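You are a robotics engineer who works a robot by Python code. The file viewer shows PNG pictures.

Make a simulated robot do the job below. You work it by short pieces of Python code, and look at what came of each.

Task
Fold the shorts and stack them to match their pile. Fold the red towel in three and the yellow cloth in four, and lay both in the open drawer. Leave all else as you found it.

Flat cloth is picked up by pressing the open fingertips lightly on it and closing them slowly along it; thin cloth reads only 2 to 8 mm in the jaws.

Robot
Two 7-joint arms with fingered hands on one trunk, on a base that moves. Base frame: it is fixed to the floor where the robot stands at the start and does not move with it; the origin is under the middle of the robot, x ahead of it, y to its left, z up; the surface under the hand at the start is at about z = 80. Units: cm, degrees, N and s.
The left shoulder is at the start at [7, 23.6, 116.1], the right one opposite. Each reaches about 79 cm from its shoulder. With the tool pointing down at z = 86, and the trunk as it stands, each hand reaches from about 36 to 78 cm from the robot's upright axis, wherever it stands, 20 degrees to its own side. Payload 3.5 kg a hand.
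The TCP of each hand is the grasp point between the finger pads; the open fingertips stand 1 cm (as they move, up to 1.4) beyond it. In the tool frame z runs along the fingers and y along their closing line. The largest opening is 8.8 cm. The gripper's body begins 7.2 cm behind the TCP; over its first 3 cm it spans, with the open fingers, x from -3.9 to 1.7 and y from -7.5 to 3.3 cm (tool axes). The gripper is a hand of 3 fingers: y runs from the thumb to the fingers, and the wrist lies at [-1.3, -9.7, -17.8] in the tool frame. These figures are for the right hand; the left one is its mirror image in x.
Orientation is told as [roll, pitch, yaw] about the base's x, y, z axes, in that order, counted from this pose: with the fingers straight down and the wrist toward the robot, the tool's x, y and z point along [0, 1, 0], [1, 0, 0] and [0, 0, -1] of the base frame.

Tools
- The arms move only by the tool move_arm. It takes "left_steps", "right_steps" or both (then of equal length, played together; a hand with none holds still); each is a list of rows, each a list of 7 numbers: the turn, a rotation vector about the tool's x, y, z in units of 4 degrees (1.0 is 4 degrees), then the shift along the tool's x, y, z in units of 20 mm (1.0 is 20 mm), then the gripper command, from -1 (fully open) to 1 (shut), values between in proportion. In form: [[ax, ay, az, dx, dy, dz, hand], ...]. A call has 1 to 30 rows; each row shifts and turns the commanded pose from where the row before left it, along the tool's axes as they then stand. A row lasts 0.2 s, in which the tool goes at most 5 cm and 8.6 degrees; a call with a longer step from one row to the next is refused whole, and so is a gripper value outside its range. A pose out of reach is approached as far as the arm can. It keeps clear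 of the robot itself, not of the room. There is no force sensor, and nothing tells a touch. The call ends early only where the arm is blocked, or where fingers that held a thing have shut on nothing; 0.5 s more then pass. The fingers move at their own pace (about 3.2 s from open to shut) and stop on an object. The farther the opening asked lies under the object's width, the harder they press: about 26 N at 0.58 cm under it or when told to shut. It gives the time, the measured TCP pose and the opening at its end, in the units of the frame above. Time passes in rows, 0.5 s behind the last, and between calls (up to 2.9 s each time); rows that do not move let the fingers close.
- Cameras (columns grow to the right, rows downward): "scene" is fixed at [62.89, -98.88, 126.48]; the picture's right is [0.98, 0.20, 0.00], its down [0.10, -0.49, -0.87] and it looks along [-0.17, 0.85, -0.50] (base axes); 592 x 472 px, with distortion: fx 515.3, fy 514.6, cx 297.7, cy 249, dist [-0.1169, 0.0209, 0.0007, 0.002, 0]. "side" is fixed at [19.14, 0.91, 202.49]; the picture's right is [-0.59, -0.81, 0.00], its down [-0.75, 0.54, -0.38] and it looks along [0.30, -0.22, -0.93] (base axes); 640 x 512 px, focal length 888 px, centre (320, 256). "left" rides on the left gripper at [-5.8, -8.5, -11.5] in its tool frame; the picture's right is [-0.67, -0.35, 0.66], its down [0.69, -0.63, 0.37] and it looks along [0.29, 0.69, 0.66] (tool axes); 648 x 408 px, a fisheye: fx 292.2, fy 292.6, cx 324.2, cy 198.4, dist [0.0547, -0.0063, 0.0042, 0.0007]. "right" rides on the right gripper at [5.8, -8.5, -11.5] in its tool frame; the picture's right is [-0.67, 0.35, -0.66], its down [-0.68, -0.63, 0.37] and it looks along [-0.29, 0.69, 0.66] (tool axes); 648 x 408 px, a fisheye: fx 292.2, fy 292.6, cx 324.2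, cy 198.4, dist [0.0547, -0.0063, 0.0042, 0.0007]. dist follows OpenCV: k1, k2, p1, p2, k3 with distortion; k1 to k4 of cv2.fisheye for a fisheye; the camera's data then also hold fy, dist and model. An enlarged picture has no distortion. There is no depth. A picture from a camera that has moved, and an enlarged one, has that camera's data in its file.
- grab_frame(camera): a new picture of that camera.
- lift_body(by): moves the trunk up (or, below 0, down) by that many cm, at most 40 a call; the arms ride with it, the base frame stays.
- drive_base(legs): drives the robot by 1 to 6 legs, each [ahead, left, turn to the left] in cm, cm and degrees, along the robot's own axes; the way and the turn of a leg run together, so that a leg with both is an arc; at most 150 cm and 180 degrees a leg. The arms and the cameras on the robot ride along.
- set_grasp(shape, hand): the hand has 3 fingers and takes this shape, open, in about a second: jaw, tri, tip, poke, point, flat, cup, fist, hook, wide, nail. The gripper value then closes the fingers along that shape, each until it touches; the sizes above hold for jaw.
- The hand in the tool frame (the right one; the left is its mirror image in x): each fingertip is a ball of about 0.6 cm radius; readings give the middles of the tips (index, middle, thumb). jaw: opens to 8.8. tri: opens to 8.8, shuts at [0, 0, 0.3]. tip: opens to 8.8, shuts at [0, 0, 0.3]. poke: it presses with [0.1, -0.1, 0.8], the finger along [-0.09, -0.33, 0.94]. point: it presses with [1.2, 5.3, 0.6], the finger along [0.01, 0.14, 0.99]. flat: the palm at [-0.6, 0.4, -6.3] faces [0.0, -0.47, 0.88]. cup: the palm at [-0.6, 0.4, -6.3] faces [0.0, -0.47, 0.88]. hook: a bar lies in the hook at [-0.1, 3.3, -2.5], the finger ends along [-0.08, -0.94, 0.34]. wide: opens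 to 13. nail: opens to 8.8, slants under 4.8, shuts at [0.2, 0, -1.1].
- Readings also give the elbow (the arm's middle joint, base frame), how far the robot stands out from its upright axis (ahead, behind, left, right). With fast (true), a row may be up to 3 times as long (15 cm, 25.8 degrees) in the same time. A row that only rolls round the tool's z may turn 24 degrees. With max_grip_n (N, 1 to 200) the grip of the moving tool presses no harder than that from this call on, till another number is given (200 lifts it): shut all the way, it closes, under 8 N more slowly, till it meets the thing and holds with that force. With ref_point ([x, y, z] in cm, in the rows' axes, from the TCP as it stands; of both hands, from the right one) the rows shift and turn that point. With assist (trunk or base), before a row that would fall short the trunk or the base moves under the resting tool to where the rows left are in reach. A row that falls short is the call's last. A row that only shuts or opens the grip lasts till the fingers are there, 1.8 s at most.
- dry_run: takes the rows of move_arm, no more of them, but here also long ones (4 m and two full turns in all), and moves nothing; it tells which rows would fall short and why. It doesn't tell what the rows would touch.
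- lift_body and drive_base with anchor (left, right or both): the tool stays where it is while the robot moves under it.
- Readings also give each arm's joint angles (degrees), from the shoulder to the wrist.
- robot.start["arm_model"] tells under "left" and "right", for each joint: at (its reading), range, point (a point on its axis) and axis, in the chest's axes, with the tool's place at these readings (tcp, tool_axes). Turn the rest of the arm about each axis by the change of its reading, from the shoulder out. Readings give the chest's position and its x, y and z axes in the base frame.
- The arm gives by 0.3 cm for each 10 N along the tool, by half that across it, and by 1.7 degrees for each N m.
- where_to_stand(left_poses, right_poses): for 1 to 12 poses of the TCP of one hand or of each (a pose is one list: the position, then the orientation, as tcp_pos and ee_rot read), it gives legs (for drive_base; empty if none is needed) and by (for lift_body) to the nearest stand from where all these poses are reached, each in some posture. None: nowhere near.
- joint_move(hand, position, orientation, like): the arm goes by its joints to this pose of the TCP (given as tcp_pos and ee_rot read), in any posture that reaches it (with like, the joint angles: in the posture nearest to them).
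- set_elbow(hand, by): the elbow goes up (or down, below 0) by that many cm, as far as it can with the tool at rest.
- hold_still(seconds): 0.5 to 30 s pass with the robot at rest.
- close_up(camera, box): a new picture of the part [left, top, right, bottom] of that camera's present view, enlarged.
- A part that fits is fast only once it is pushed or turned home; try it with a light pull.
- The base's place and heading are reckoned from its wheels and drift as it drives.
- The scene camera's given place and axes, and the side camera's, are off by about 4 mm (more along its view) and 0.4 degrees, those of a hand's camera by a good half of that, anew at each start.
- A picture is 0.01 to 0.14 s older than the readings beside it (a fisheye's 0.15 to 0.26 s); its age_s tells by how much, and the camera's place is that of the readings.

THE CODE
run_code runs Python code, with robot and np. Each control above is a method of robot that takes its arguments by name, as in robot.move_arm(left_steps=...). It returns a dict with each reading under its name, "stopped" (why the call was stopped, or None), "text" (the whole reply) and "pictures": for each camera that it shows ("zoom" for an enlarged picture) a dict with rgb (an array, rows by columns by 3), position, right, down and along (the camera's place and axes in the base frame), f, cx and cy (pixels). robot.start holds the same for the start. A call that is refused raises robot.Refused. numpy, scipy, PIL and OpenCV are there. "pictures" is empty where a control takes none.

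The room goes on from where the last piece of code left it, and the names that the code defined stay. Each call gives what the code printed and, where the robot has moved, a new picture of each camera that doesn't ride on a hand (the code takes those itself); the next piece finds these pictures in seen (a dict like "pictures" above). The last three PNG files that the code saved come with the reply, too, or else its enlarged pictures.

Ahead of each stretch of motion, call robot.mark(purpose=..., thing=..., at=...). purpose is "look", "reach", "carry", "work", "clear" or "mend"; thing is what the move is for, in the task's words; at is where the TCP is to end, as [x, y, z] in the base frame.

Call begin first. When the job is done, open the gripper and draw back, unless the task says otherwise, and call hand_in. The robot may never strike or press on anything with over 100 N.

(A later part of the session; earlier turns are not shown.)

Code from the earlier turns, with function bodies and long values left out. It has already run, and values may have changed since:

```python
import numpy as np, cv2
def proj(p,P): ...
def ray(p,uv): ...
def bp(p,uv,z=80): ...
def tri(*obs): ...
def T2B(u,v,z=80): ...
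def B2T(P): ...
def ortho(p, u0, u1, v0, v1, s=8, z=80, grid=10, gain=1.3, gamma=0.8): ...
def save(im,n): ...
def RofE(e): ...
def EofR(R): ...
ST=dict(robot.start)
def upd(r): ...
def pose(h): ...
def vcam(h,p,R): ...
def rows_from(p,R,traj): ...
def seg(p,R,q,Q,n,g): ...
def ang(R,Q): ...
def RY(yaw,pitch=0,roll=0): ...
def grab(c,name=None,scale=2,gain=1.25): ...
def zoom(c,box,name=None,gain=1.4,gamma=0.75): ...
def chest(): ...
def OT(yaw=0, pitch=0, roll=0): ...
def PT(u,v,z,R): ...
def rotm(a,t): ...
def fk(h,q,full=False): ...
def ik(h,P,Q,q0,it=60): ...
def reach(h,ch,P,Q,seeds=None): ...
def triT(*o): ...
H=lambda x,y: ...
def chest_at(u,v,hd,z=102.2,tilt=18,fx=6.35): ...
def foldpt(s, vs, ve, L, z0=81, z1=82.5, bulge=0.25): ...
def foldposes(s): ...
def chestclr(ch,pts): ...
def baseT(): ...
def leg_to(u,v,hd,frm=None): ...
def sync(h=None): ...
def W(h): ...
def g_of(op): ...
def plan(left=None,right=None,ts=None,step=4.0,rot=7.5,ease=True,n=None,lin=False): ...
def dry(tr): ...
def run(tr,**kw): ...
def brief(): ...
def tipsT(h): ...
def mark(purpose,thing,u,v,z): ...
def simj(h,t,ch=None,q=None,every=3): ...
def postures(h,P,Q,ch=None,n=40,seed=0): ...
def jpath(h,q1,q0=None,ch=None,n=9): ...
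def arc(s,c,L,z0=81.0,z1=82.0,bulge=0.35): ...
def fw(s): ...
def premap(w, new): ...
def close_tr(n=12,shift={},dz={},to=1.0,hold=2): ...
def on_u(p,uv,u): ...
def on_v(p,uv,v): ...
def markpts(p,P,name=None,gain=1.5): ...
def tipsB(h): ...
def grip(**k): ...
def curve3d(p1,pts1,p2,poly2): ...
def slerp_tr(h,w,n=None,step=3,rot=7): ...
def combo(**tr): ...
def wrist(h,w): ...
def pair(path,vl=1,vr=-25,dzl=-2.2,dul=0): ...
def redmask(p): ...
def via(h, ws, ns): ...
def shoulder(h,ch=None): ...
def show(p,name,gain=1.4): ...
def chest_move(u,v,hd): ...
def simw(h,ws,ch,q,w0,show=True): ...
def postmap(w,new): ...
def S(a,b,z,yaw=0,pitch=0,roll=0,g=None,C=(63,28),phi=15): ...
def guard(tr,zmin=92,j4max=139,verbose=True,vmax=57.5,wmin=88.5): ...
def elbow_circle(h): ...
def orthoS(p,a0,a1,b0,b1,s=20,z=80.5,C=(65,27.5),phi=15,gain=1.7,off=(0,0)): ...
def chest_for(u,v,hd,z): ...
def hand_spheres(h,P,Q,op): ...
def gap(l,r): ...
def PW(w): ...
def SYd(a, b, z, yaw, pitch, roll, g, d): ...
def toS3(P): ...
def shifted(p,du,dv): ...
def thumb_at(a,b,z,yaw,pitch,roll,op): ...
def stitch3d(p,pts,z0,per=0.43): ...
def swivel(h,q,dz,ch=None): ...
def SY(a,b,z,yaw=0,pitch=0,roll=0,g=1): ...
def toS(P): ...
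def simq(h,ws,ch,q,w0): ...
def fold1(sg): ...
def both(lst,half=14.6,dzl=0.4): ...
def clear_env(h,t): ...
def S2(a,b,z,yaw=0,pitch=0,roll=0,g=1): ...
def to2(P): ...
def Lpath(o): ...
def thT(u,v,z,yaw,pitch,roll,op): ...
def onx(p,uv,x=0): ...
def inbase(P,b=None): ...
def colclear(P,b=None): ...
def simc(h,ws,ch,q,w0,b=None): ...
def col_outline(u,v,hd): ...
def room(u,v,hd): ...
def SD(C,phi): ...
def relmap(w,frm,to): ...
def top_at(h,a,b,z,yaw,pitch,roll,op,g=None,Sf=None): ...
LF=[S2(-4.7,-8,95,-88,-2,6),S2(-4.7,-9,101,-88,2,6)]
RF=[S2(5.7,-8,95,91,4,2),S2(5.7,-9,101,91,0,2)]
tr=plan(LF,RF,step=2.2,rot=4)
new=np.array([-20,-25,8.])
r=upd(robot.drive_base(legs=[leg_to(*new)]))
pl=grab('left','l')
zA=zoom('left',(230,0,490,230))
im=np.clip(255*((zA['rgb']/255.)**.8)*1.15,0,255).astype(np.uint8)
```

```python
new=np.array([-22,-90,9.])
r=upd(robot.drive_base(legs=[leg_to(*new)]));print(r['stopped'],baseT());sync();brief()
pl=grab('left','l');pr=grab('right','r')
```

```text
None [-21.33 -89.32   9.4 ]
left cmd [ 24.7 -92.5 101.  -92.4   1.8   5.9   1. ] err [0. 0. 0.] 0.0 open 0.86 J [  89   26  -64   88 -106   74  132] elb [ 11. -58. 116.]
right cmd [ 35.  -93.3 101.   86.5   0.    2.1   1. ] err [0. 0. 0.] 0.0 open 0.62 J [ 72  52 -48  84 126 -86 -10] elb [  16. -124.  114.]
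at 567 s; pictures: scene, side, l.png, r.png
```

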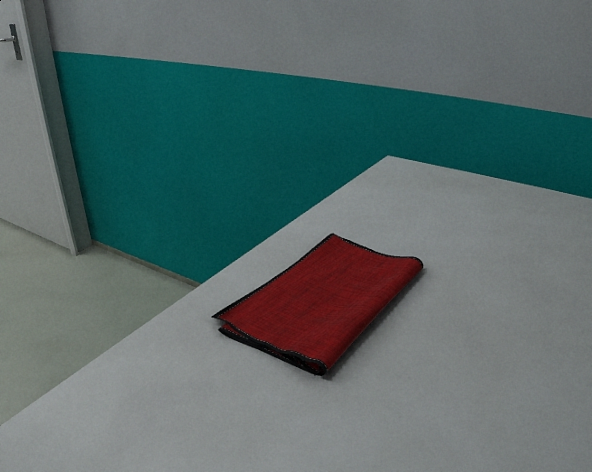

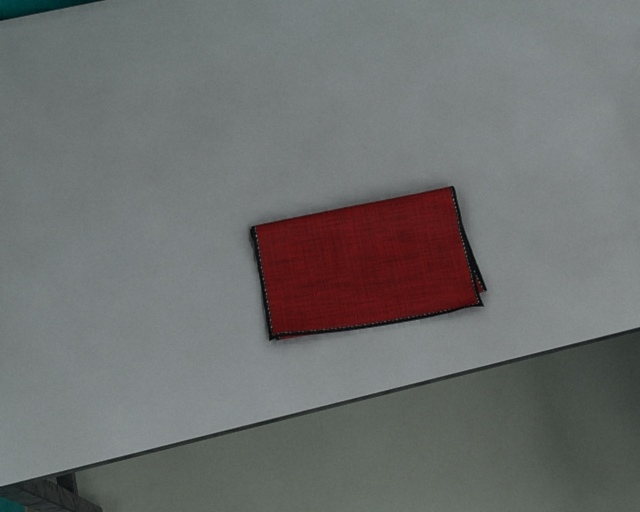

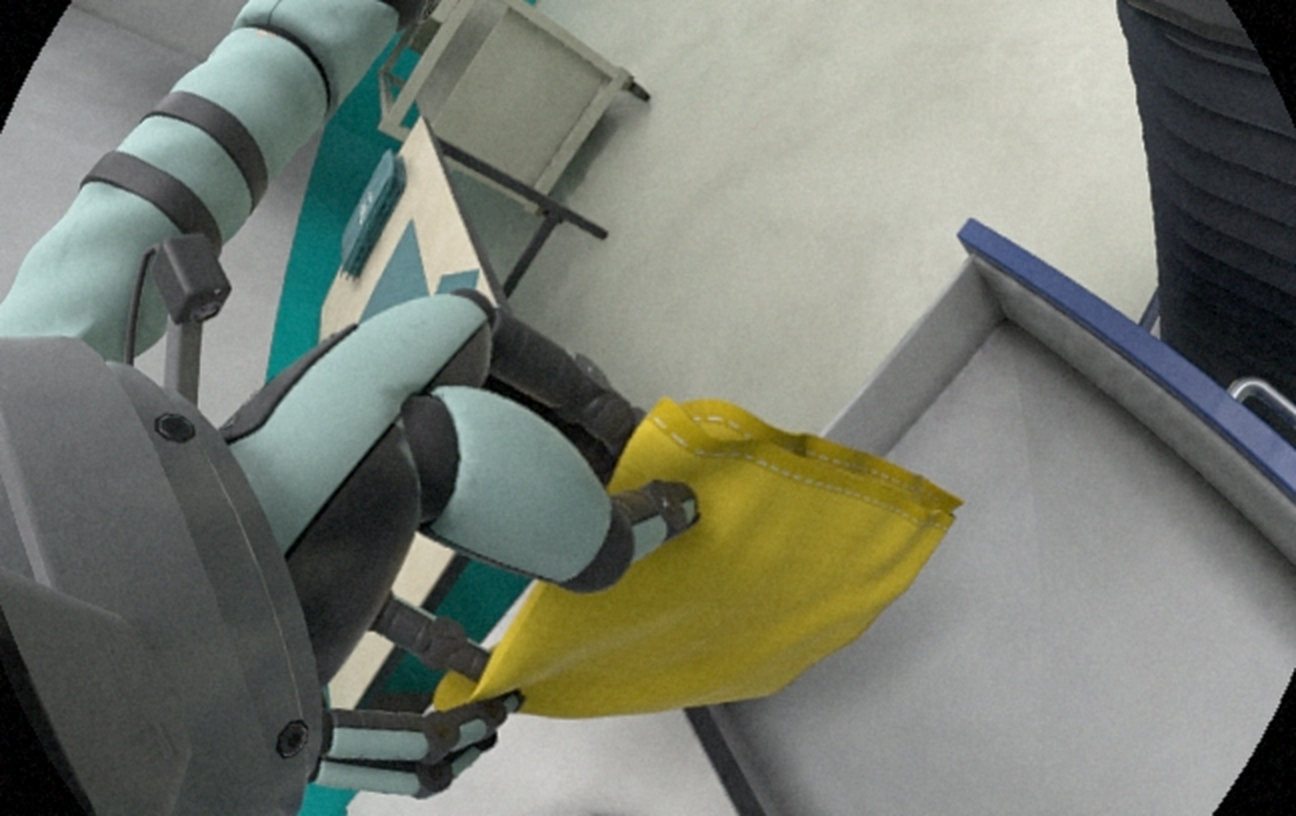

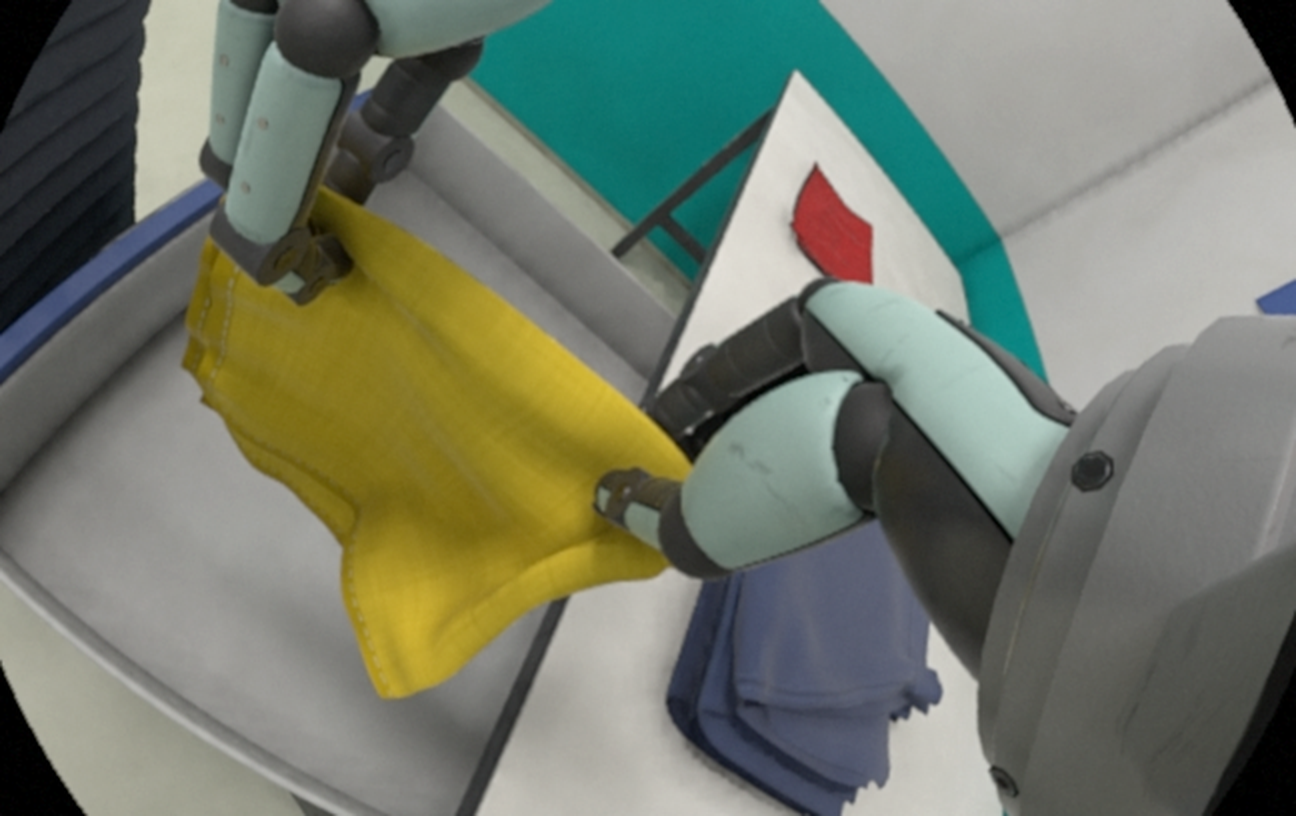

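```python
zB=zoom('left',(420,70,648,290));im=np.clip(255*((zB['rgb']/255.)**.8)*1.3,0,255).astype(np.uint8);save(cv2.resize(im,None,fx=2,fy=2,interpolation=cv2.INTER_CUBIC),'zB')
for z,nm in ((75.2,'o1'),(65.5,'o2')):
    save(np.hstack([ortho(pl,0,50,-115,-48,s=11,z=z,grid=5,gain=1.5),ortho(pr,0,50,-115,-48,s=11,z=z,grid=5,gain=1.5)]),nm)
```

```text
at 568 s; pictures: zB.png, o1.png, o2.png
```

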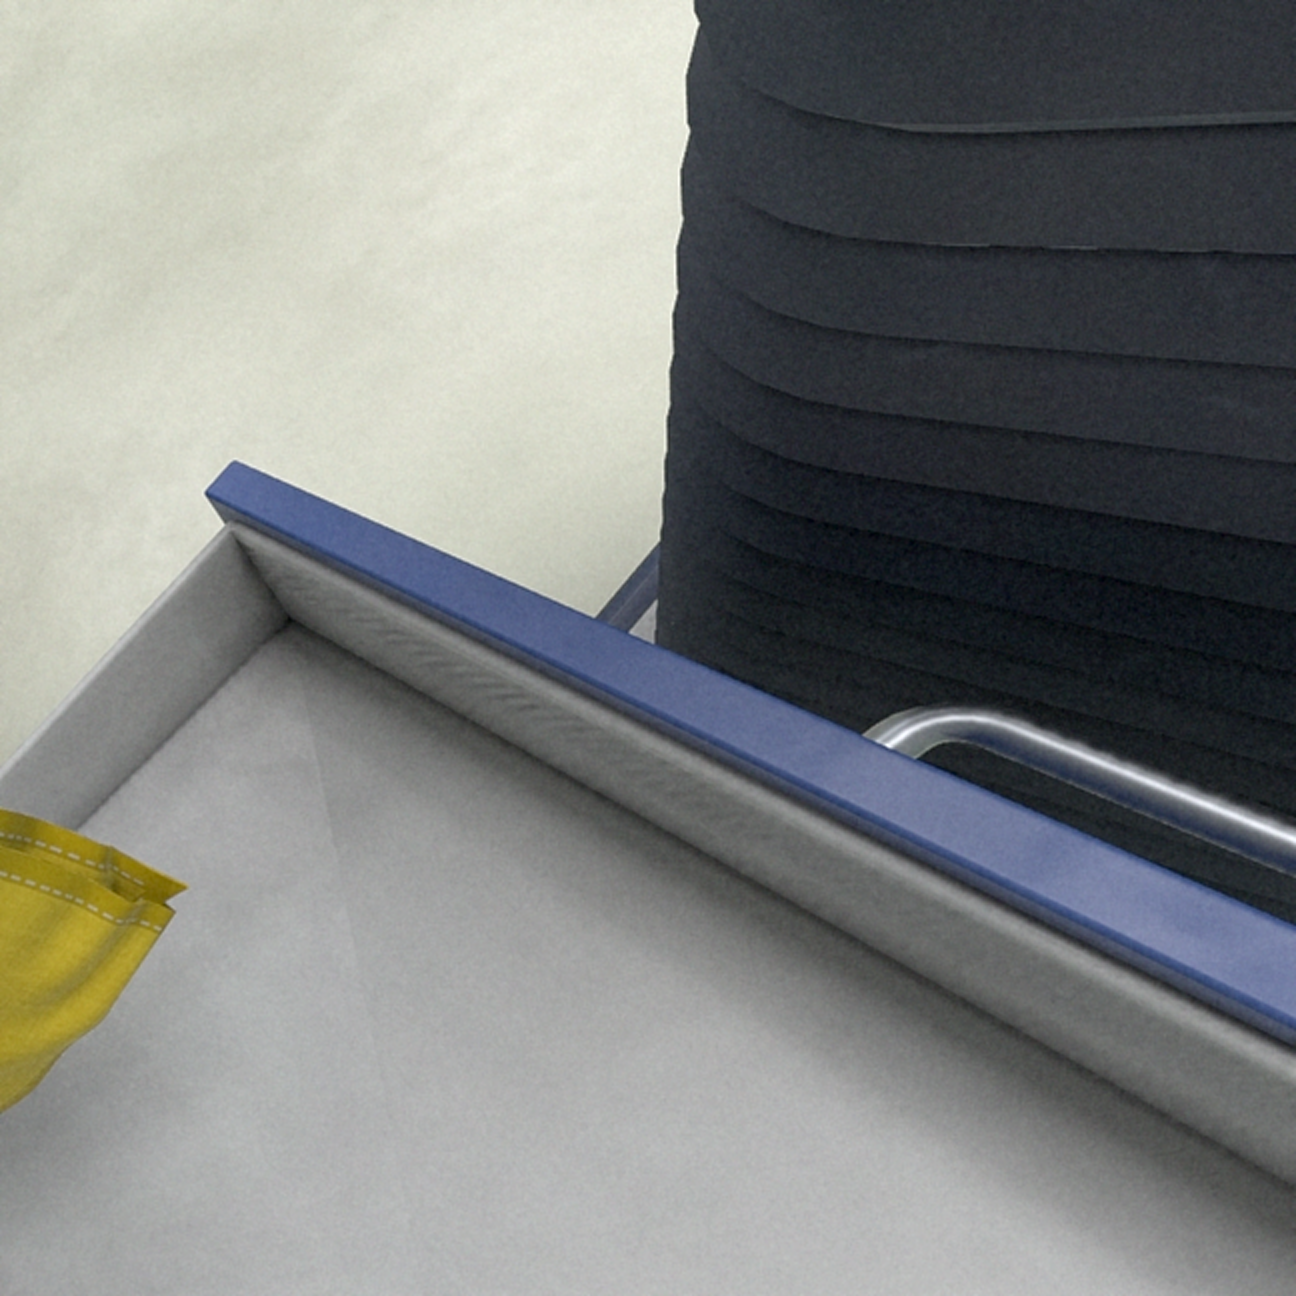

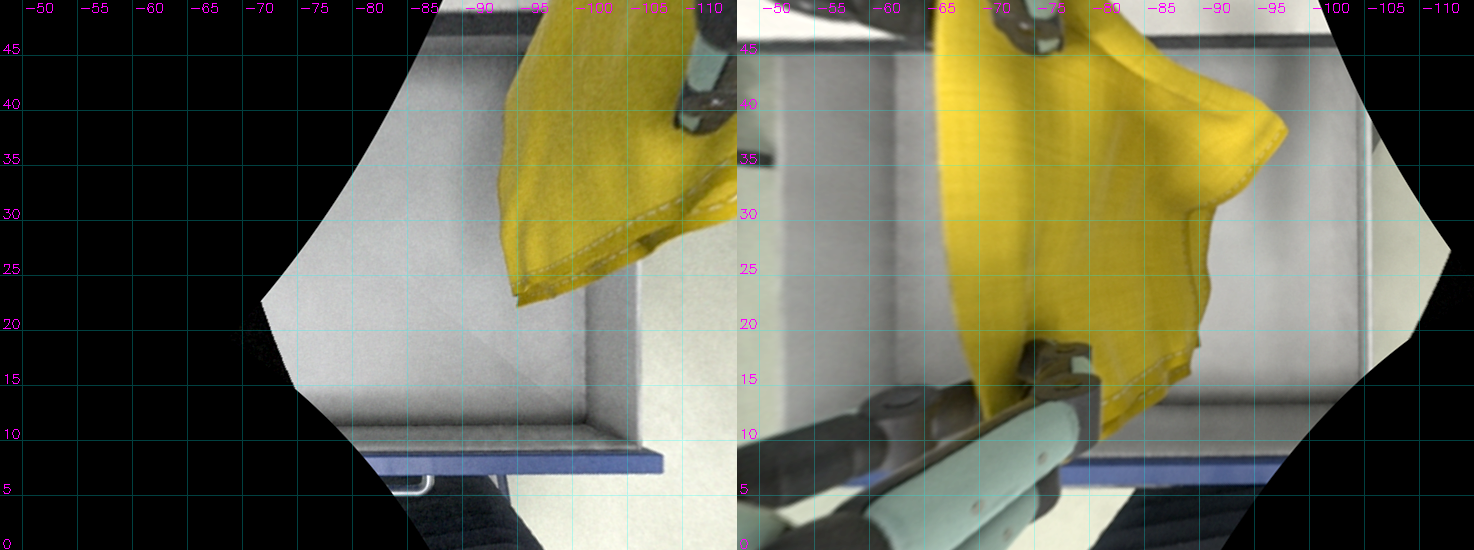

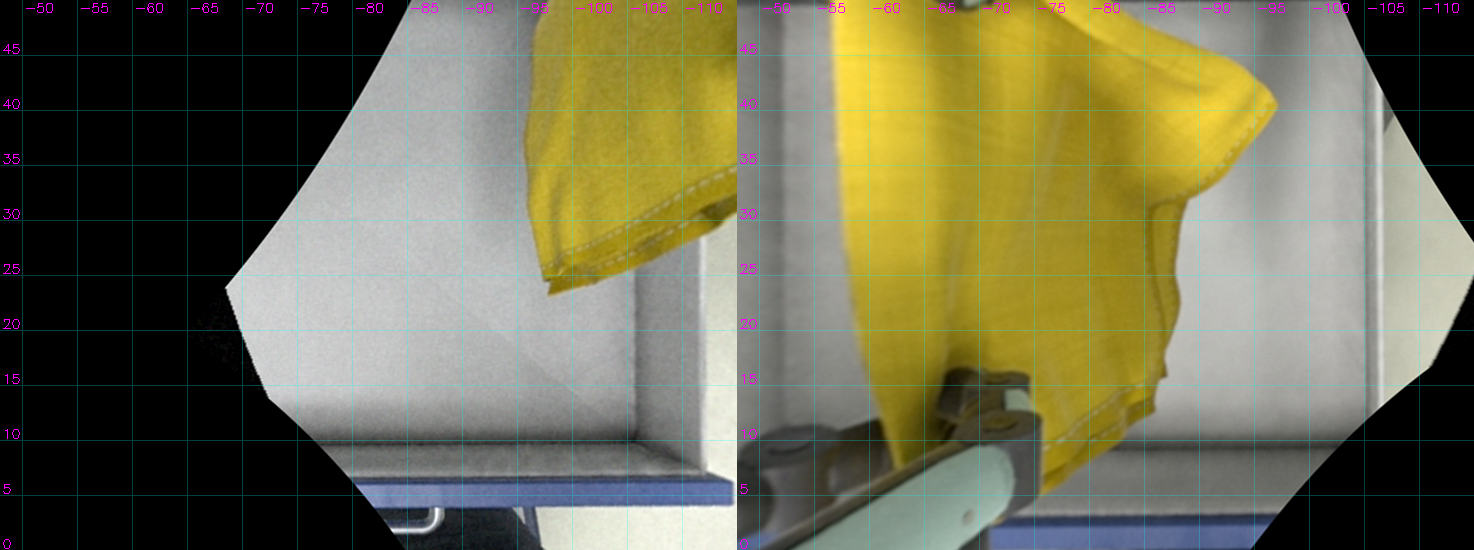

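```python
print('floor corner',triT((zA,(503/2,451/2)),(zB,(292/2,621/2))),'top corner',triT((zA,(413/2,357/2)),(zB,(231/2,530/2))),'panel',triT((zA,(407/2,311/2)),(zB,(235/2,461/2))))
print('flare',[B2T(bp(pr,np.array([[385/2,697/2]]),z)[0]).round(1) for z in (86,87,88)])
print('near corner',[B2T(bp(pl,np.array([[962/2,502/2]]),z)[0]).round(1) for z in (85,86,87)],'far',[B2T(bp(pl,np.array([[775/2,694/2]]),z)[0]).round(1) for z in (85,86,87)])
print(triT((pl,(962/2,502/2)),(pr,(183/2,366/2))))
qL=np.array(ST['left_joint angles']);qR=np.array(ST['right_joint angles']);b=baseT()
Lw=[(23.5,-99,84,-90,0,6),(23.5,-92,77,-90,-5,6),(23.5,-84,68.8,-90,-15,6)];Rw=[(33.9,-99,84,90,0,0),(33.9,-92,77,90,5,0),(33.9,-84,68.8,90,12,0)]
print(chest()[0][2],[round(gap(PW((*a,1)),PW((*c,1))),1) for a,c in zip(Lw,Rw)])
for zc in (116.9,112,108,104):
    c=chest_for(*b,zc);dz=zc-116.9
    l0=W('left').copy();l0[2]+=dz;r0=W('right').copy();r0[2]+=dz
    print(zc,simc('left',Lw,c,qL,l0),simc('right',Rw,c,qR,r0))
```

```text
floor corner ([9.9, -105.3, 66.3], [0.05, 0.05]) top corner ([9.4, -105.9, 75.5], [0.17, 0.17]) panel ([7.4, -107.1, 77.0], [0.12, 0.12])
flare [array([ 35.6, -99.1,  86. ]), array([ 35.4, -99.2,  87. ]), array([ 35.1, -99.3,  88. ])]
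near corner [array([ 21. , -92.1,  85. ]), array([ 20.9, -91.8,  86. ]), array([ 20.8, -91.5,  87. ])] far [array([ 34.7, -91.2,  85. ]), array([ 34.1, -90.9,  86. ]), array([ 33.5, -90.6,  87. ])]
([20.4, -92.3, 85.7], [0.72, 0.72])
116.94 [5.3, 5.3, 5.5]
116.9 ({'vm': -56, 'col': np.float64(15.1), 'e': np.float64(0.0), 'lim': 33, 'dq': 8}, [([74, 10, -73, 72, -116, 57, 134], [9, -64, 106]), ([62, 18, -71, 73, -109, 50, 119], [6, -59, 101]), ([48, 20, -61, 58, -87, 52, 77], [1, -57, 96])]) ({'vm': -92, 'col': np.float64(16.4), 'e': np.float64(0.0), 'lim': 16, 'dq': 17}, [([52, 49, -46, 79, 116, -75, -35], [12, -126, 104]), ([55, 34, -52, 65, 104, -70, -34], [14, -118, 102]), ([65, 4, -54, 18, 100, -62, -53], [13, -102, 102])])
112 ({'vm': -52, 'col': np.float64(19.3), 'e': np.float64(0.0), 'lim': 30, 'dq': 8}, [([82, 14, -71, 82, -119, 62, 142], [12, -63, 103]), ([69, 24, -70, 86, -114, 53, 131], [8, -56, 98]), ([52, 30, -63, 77, -92, 48, 94], [2, -52, 92])]) ({'vm': -92, 'col': np.float64(19.9), 'e': np.float64(0.0), 'lim': 39, 'dq': 6}, [([56, 56, -44, 89, 118, -78, -26], [14, -128, 102]), ([59, 42, -51, 79, 105, -74, -23], [16, -121, 98]), ([64, 21, -58, 54, 94, -69, -26], [16, -110, 96])])
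108 ({'vm': -50, 'col': np.float64(22.3), 'e': np.float64(0.0), 'lim': 26, 'dq': 8}, [([88, 17, -69, 89, -120, 66, 146], [14, -62, 101]), ([74, 28, -69, 94, -118, 56, 138], [10, -55, 95]), ([57, 36, -64, 89, -97, 47, 106], [4, -50, 90])]) ({'vm': -92, 'col': np.float64(22.7), 'e': np.float64(0.0), 'lim': 40, 'dq': 10}, [([60, 61, -42, 96, 122, -80, -20], [15, -129, 100]), ([64, 47, -50, 88, 107, -76, -15], [17, -123, 96]), ([68, 28, -58, 68, 95, -73, -15], [18, -113, 93])])
104 ({'vm': -47, 'col': np.float64(24.9), 'e': np.float64(0.0), 'lim': 22, 'dq': 12}, [([95, 20, -66, 93, -120, 70, 150], [16, -62, 99]), ([80, 31, -67, 101, -119, 60, 144], [13, -54, 93]), ([62, 41, -63, 99, -102, 47, 117], [6, -47, 87])]) ({'vm': -92, 'col': np.float64(25.4), 'e': np.float64(0.0), 'lim': 39, 'dq': 15}, [([65, 66, -40, 101, 125, -82, -15], [16, -130, 98]), ([68, 52, -49, 96, 110, -79, -9], [19, -124, 94]), ([72, 34, -58, 79, 97, -78, -6], [21, -114, 90])])
at 568 s; pictures: none, as the robot has not moved
```

```python
mark('carry','yellow cloth',24,-82,68.8)
r=upd(robot.lift_body(by=-7));print(r['stopped']);sync();brief()
Lw=[(24.0,-96.5,90,-90,0,6,1),(23.8,-97.6,84.2,-90,0,6,1)];Rw=[(34.35,-96.7,90,89,0,1,1),(34.15,-97.6,84.2,90,0,0,1)]
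tr=plan(Lw,Rw,step=1.6,rot=4)
if guard(tr,zmin=85,wmin=84,vmax=52.5) and dry(tr):
    r=run(tr);brief();pl=grab('left','l');pr=grab('right','r')
    save(np.hstack([ortho(pl,0,50,-115,-48,s=11,z=66.8,grid=5,gain=1.5),ortho(pr,0,50,-115,-48,s=11,z=66.8,grid=5,gain=1.5)]),'o')
```

```text
None
left cmd [ 24.6 -92.6  94.2 -92.4   2.1   6.    1. ] err [0. 0. 0.] 0.0 open 0.86 J [  94   29  -63   95 -110   76  138] elb [ 14. -57. 108.]
right cmd [ 34.9 -93.5  94.2  86.5  -0.1   2.1   1. ] err [0. 0. 0.] 0.0 open 0.62 J [ 74  56 -44  93 126 -87  -4] elb [  18. -125.  105.]
left elbow low 999 wrist low 999 vmax -58 j4 94 lim 27 err 0.0 end [  85.   18.  -69.   88. -119.   64.  144.] [ 13. -61. 102.] OK
right elbow low 999 wrist low 102 vmax -104 j4 94 lim 38 err 0.0 end [ 59.  56. -41.  93. 119. -81. -20.] [  15. -127.  100.] OK
9 rows: every row is in reach
left cmd [ 23.8 -97.6  84.2 -90.    0.    6.    1. ] err [ 0.02 -0.08 -0.17] 0.2 open 0.86 J [  85   19  -69   89 -119   65  145] elb [ 13. -61. 102.]
right cmd [ 34.2 -97.6  84.2  90.    0.    0.    1. ] err [ 0.03 -0.06 -0.15] 0.3 open 0.62 J [ 59  57 -42  94 119 -81 -20] elb [  15. -128.  100.]
at 572 s; pictures: scene, side, l.png, r.png, o.png
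```

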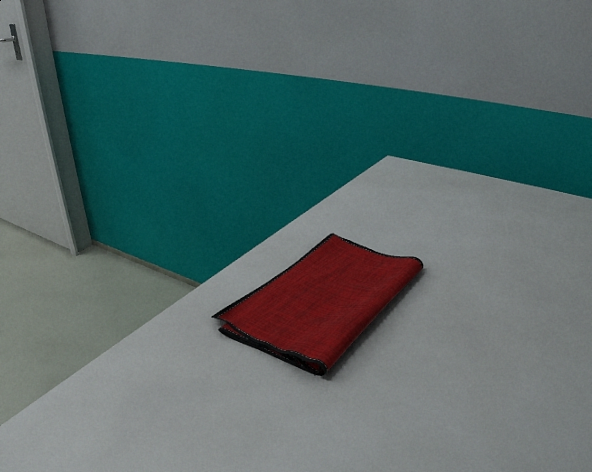

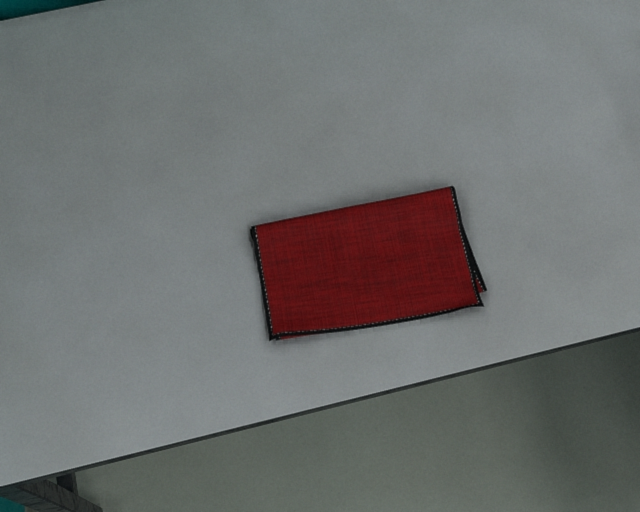

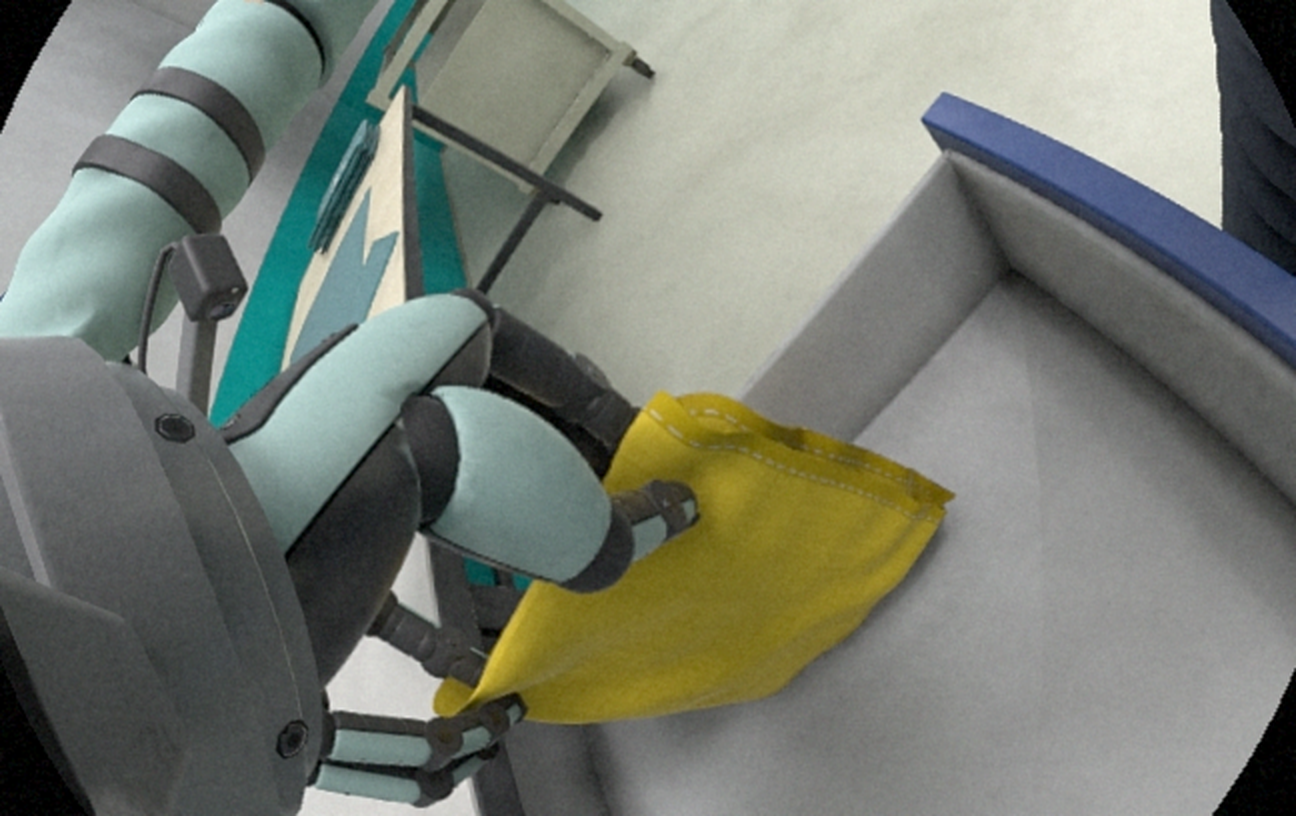

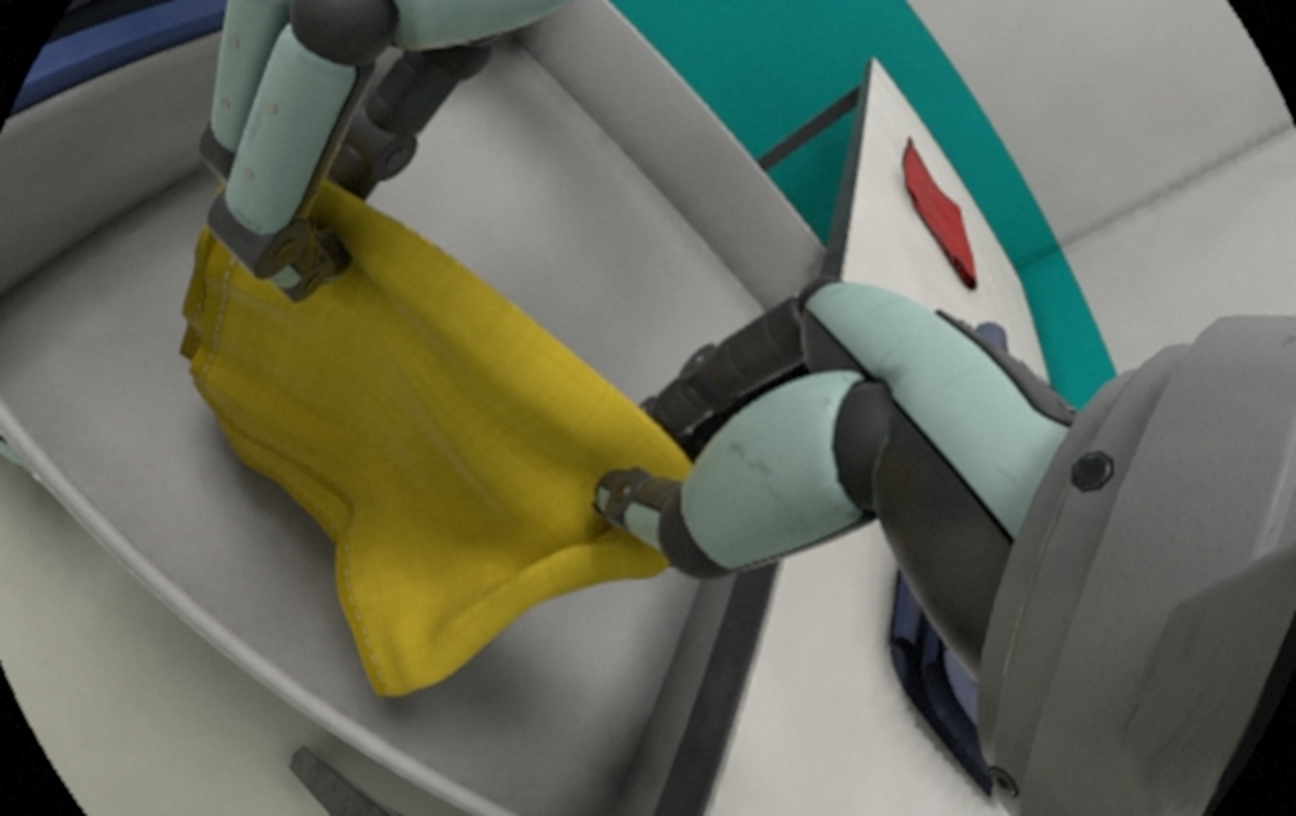

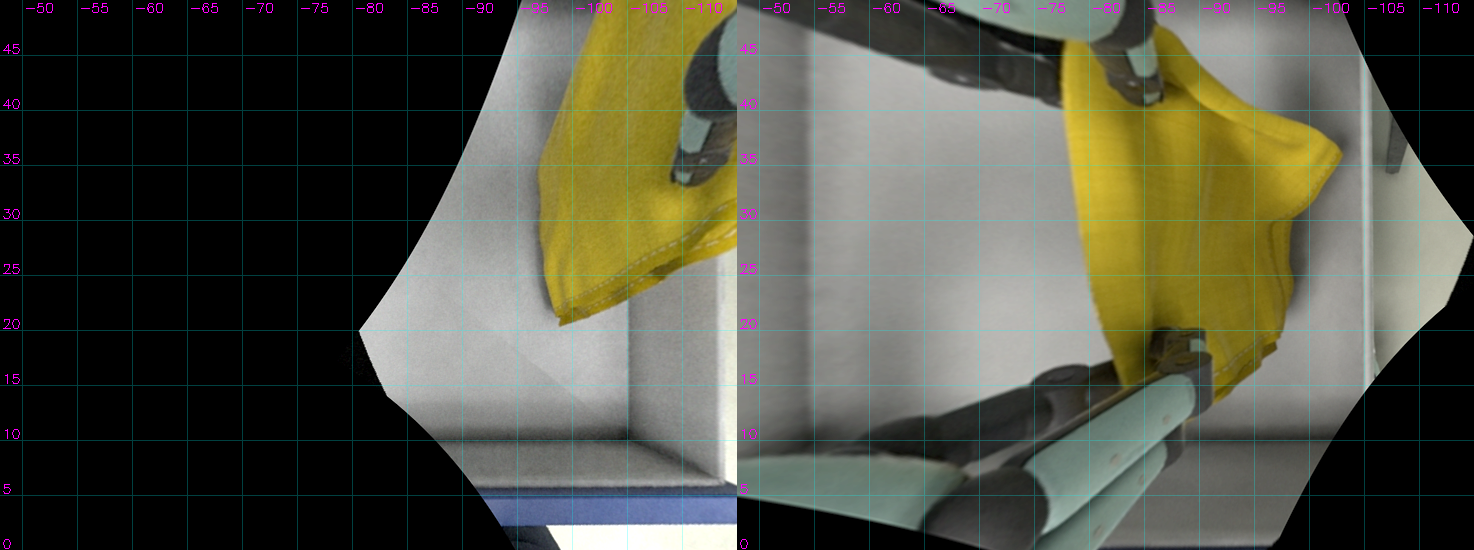

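```python
pth=[(-97.2,82.6,0),(-95,81,2),(-91,78.3,6),(-86,73.8,12),(-83,70.6,17)]
Lw=[(23.8,v,z,-90,-p,6,1) for v,z,p in pth];Rw=[(34.15,v,z,90,p,0,1) for v,z,p in pth]
tr=plan(Lw,Rw,step=1.5,rot=4)
print(min(gap(a,b) for a,b in zip(tr['left'],tr['right'])))
print(simc('left',Lw,chest(),ST['left_joint angles'],W('left')),simc('right',Rw,chest(),ST['right_joint angles'],W('right')))
if guard(tr,zmin=85,wmin=84,vmax=52.5) and dry(tr):
    r=run(tr);brief();pl=grab('left','l');pr=grab('right','r')
    save(np.hstack([ortho(pl,12,42,-106,-72,s=20,z=67.5,grid=5,gain=1.4),ortho(pr,12,42,-106,-72,s=20,z=67.5,grid=5,gain=1.4)]),'o')
```

```text
5.315746104089615
({'vm': -49, 'col': np.float64(22.0), 'e': np.float64(0.0), 'lim': 28, 'dq': 6}, [([83, 19, -70, 88, -120, 63, 144], [13, -61, 101]), ([79, 22, -70, 90, -119, 60, 142], [12, -58, 99]), ([72, 29, -68, 94, -115, 55, 135], [10, -54, 97]), ([61, 34, -65, 92, -104, 49, 118], [6, -50, 94]), ([54, 36, -61, 87, -93, 48, 101], [3, -49, 91])]) ({'vm': -90, 'col': np.float64(22.1), 'e': np.float64(0.0), 'lim': 46, 'dq': 4}, [([58, 55, -42, 92, 117, -79, -22], [15, -127, 99]), ([59, 51, -45, 90, 112, -79, -19], [16, -125, 98]), ([63, 44, -50, 85, 106, -79, -15], [17, -121, 97]), ([67, 32, -56, 74, 98, -78, -13], [18, -115, 96]), ([70, 23, -59, 62, 94, -78, -13], [18, -110, 95])])
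left elbow low 999 wrist low 999 vmax -49 j4 94 lim 28 err 0.0 end [ 54.  36. -61.  87. -93.  48. 101.] [  3. -49.  91.] OK
right elbow low 999 wrist low 90 vmax -87 j4 92 lim 46 err 0.0 end [ 70.  23. -59.  62.  94. -78. -13.] [  18. -110.   95.] OK
15 rows: every row is in reach
left cmd [ 23.8 -83.   70.6 -90.  -17.    6.    1. ] err [-0.01 -0.   -0.22] 0.2 open 0.82 J [ 53  36 -61  88 -94  49 101] elb [  3. -49.  91.]
right cmd [ 34.2 -83.   70.6  90.   17.   -0.    1. ] err [ 0.1   0.07 -0.19] 0.2 open 0.62 J [ 70  23 -59  63  94 -78 -13] elb [  18. -110.   95.]
at 579 s; pictures: scene, side, l.png, r.png, o.png
```

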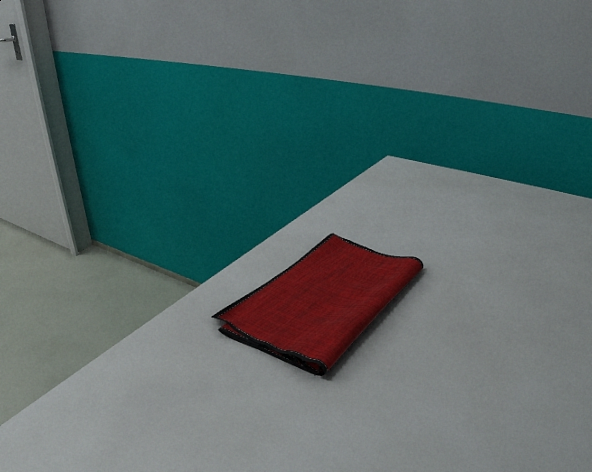

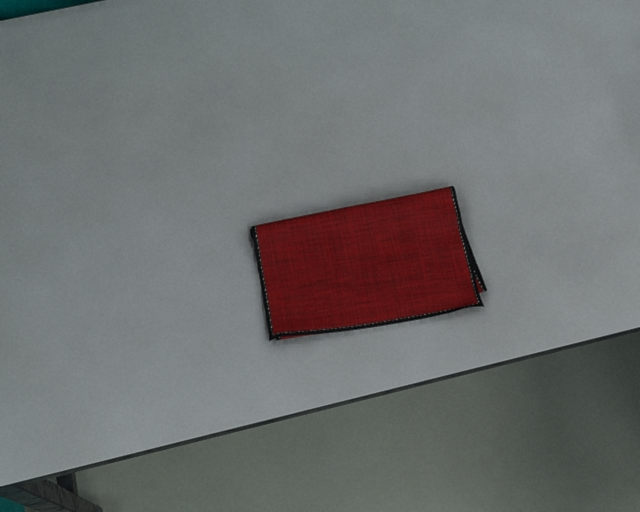

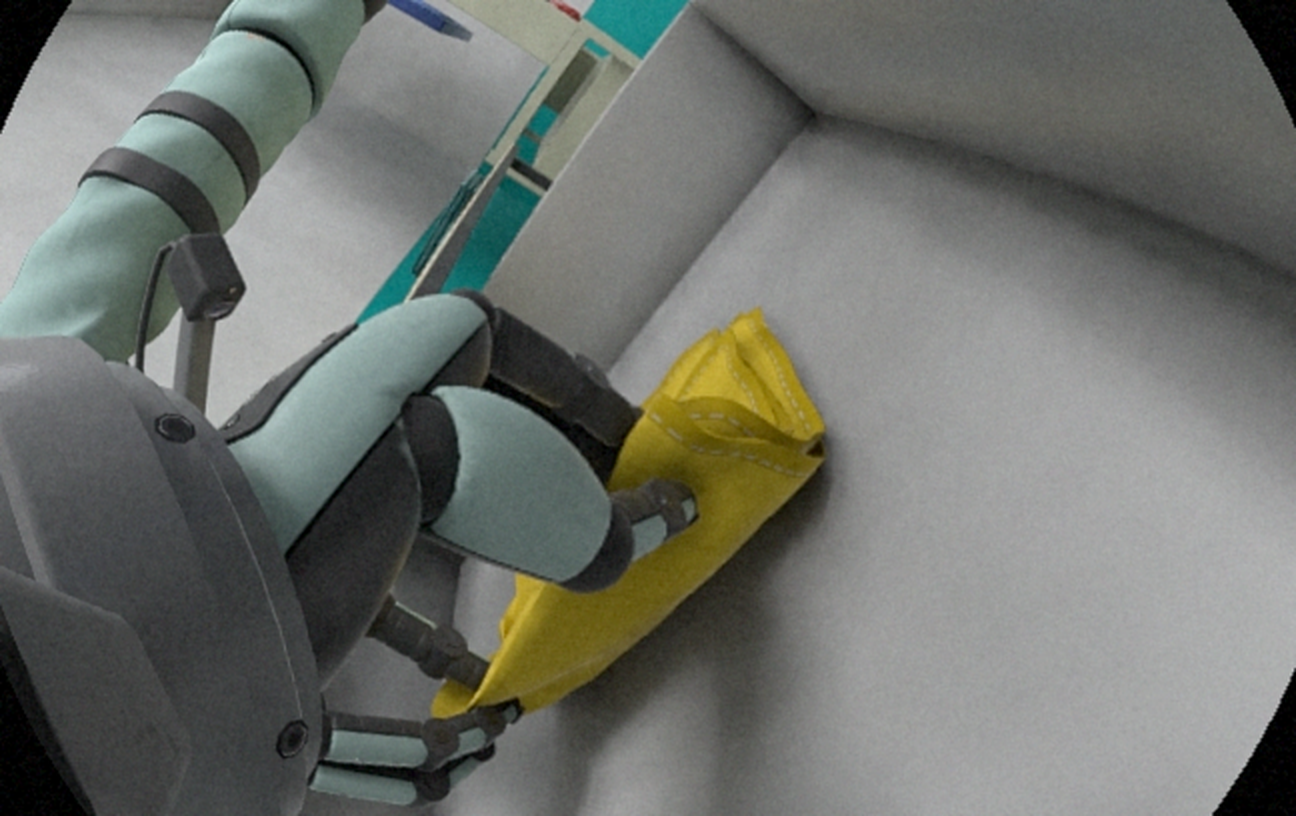

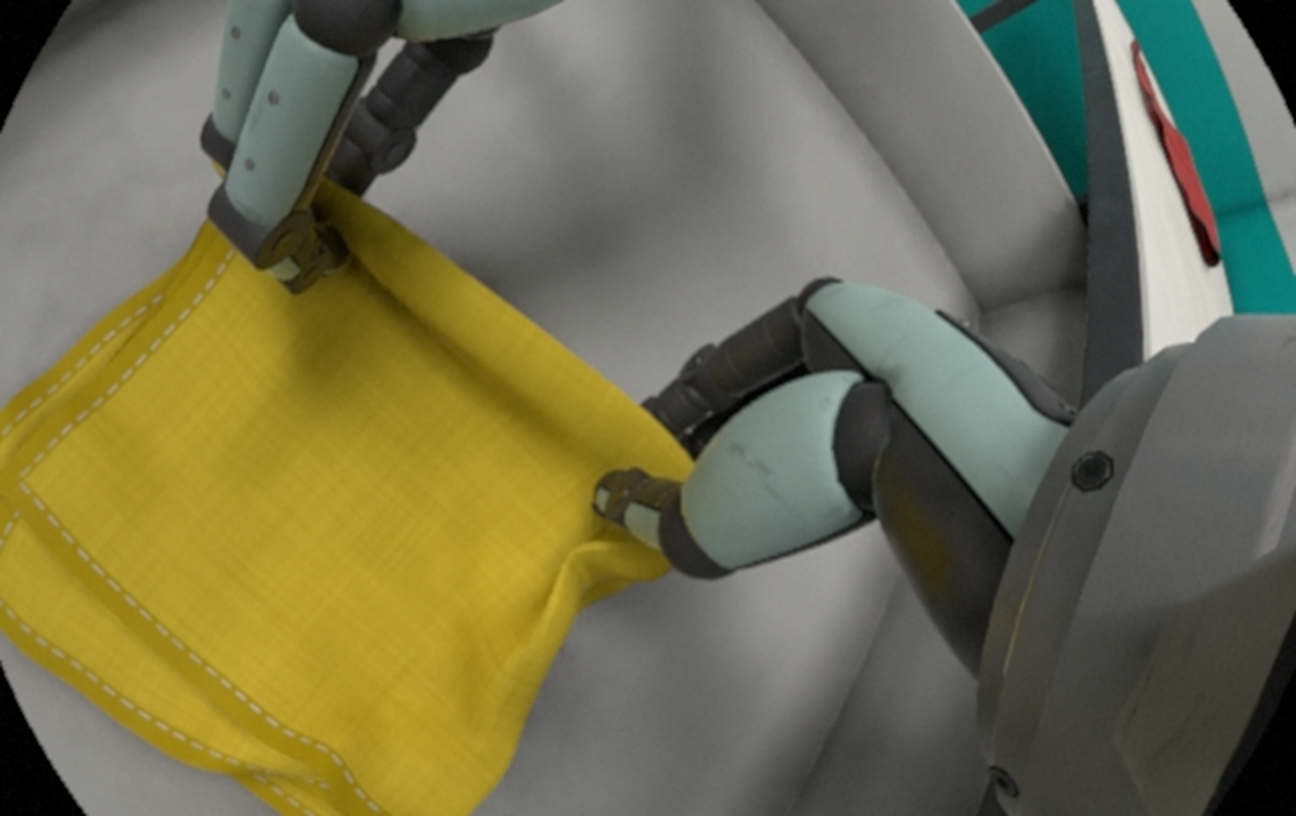

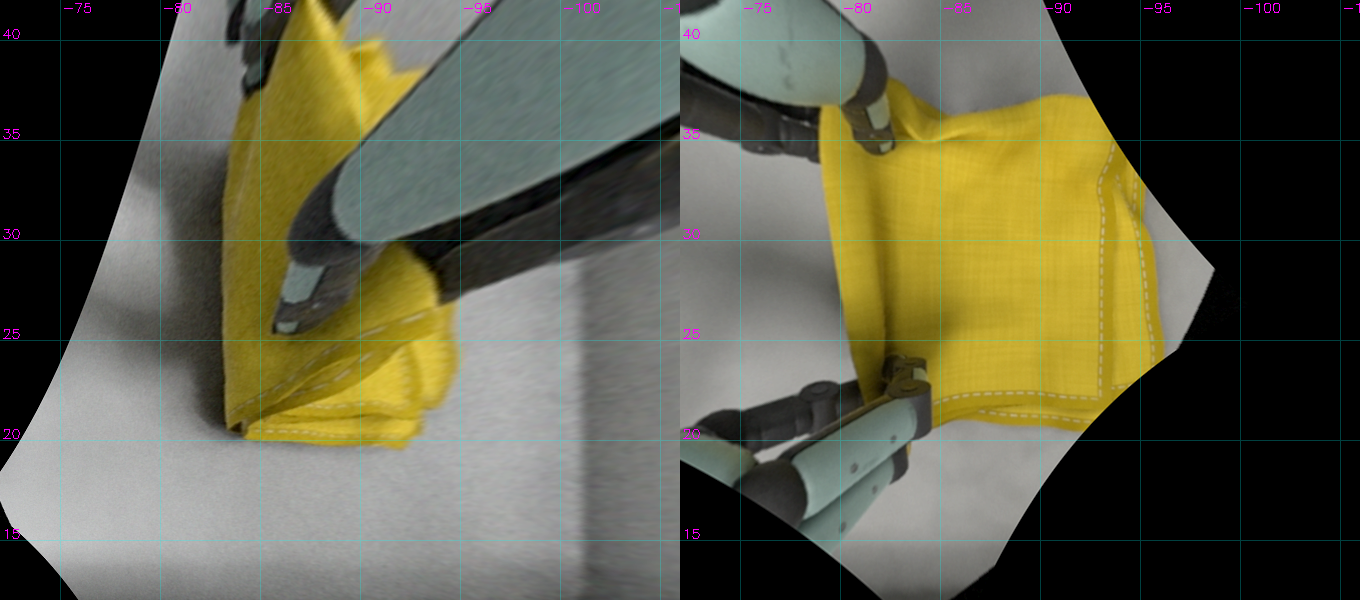

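```python
Lw=[(23.8,-81.2,68.3,-90,-20,6,1)];Rw=[(34.15,-81.2,68.4,90,20,0,1)]
tr=plan(Lw,Rw,step=1.0,rot=4)
if guard(tr,zmin=85,wmin=80,vmax=52.5) and dry(tr):
    r=run(tr);brief()
    mark('clear','yellow cloth',24,-82,76)
    Lw=[(23.8,-80.7,68.5,-90,-17,6,g_of(3.4))];Rw=[(34.15,-80.7,68.6,90,17,0,g_of(3.4))]
    run(plan(Lw,Rw,n=6,ease=False))
    Lw=[(23.8,-79.7,70.6,-90,-10,6,g_of(4.6)),(23.8,-80.5,76,-90,0,6,g_of(4.6))];Rw=[(34.15,-79.7,70.6,90,10,0,g_of(4.6)),(34.15,-81.5,76,90,2,0,g_of(4.6))]
    tr=plan(Lw,Rw,step=1.5,rot=4)
    if guard(tr,zmin=85,wmin=80,vmax=52.5) and dry(tr):
        r=run(tr);brief();pl=grab('left','l');pr=grab('right','r')
        save(np.hstack([ortho(pl,12,42,-104,-72,s=20,z=67,grid=5,gain=1.4),ortho(pr,12,42,-104,-72,s=20,z=67,grid=5,gain=1.4)]),'o')
```

```text
left elbow low 999 wrist low 999 vmax -49 j4 86 lim 58 err 0.0 end [ 49.  35. -58.  82. -88.  51.  88.] [  1. -49.  90.] OK
right elbow low 999 wrist low 88 vmax -84 j4 61 lim 39 err 0.0 end [ 71.  16. -61.  52.  92. -77. -15.] [  18. -106.   95.] OK
4 rows: every row is in reach
left cmd [ 23.8 -81.2  68.3 -90.  -20.    6.    1. ] err [ 0.03 -0.16 -0.17] 0.3 open 0.66 J [ 49  35 -58  82 -88  50  89] elb [  1. -49.  90.]
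right cmd [ 34.2 -81.2  68.4  90.   20.    0.    1. ] err [ 0.09 -0.02 -0.15] 0.2 open 0.62 J [ 71  16 -61  53  92 -77 -14] elb [  18. -106.   95.]
left elbow low 999 wrist low 999 vmax -47 j4 98 lim 46 err 0.0 end [  68.   42.  -69.   98. -111.   58.  125.] [  7. -48.  98.] OK
right elbow low 999 wrist low 89 vmax -85 j4 73 lim 41 err 0.0 end [ 66.  29. -51.  73.  99. -73. -17.] [  18. -113.   95.] OK
7 rows: every row is in reach
left cmd [ 23.8 -80.5  76.  -90.    0.    6.   -0. ] err [ 0.01 -0.17 -0.2 ] 0.2 open 4.56 J [  68   42  -68   99 -112   58  126] elb [  7. -48.  98.]
right cmd [ 34.2 -81.5  76.   90.    2.    0.   -0. ] err [ 0.09 -0.14 -0.06] 0.3 open 4.49 J [ 66  30 -51  74  98 -73 -16] elb [  18. -114.   95.]
at 584 s; pictures: scene, side, l.png, r.png, o.png
```

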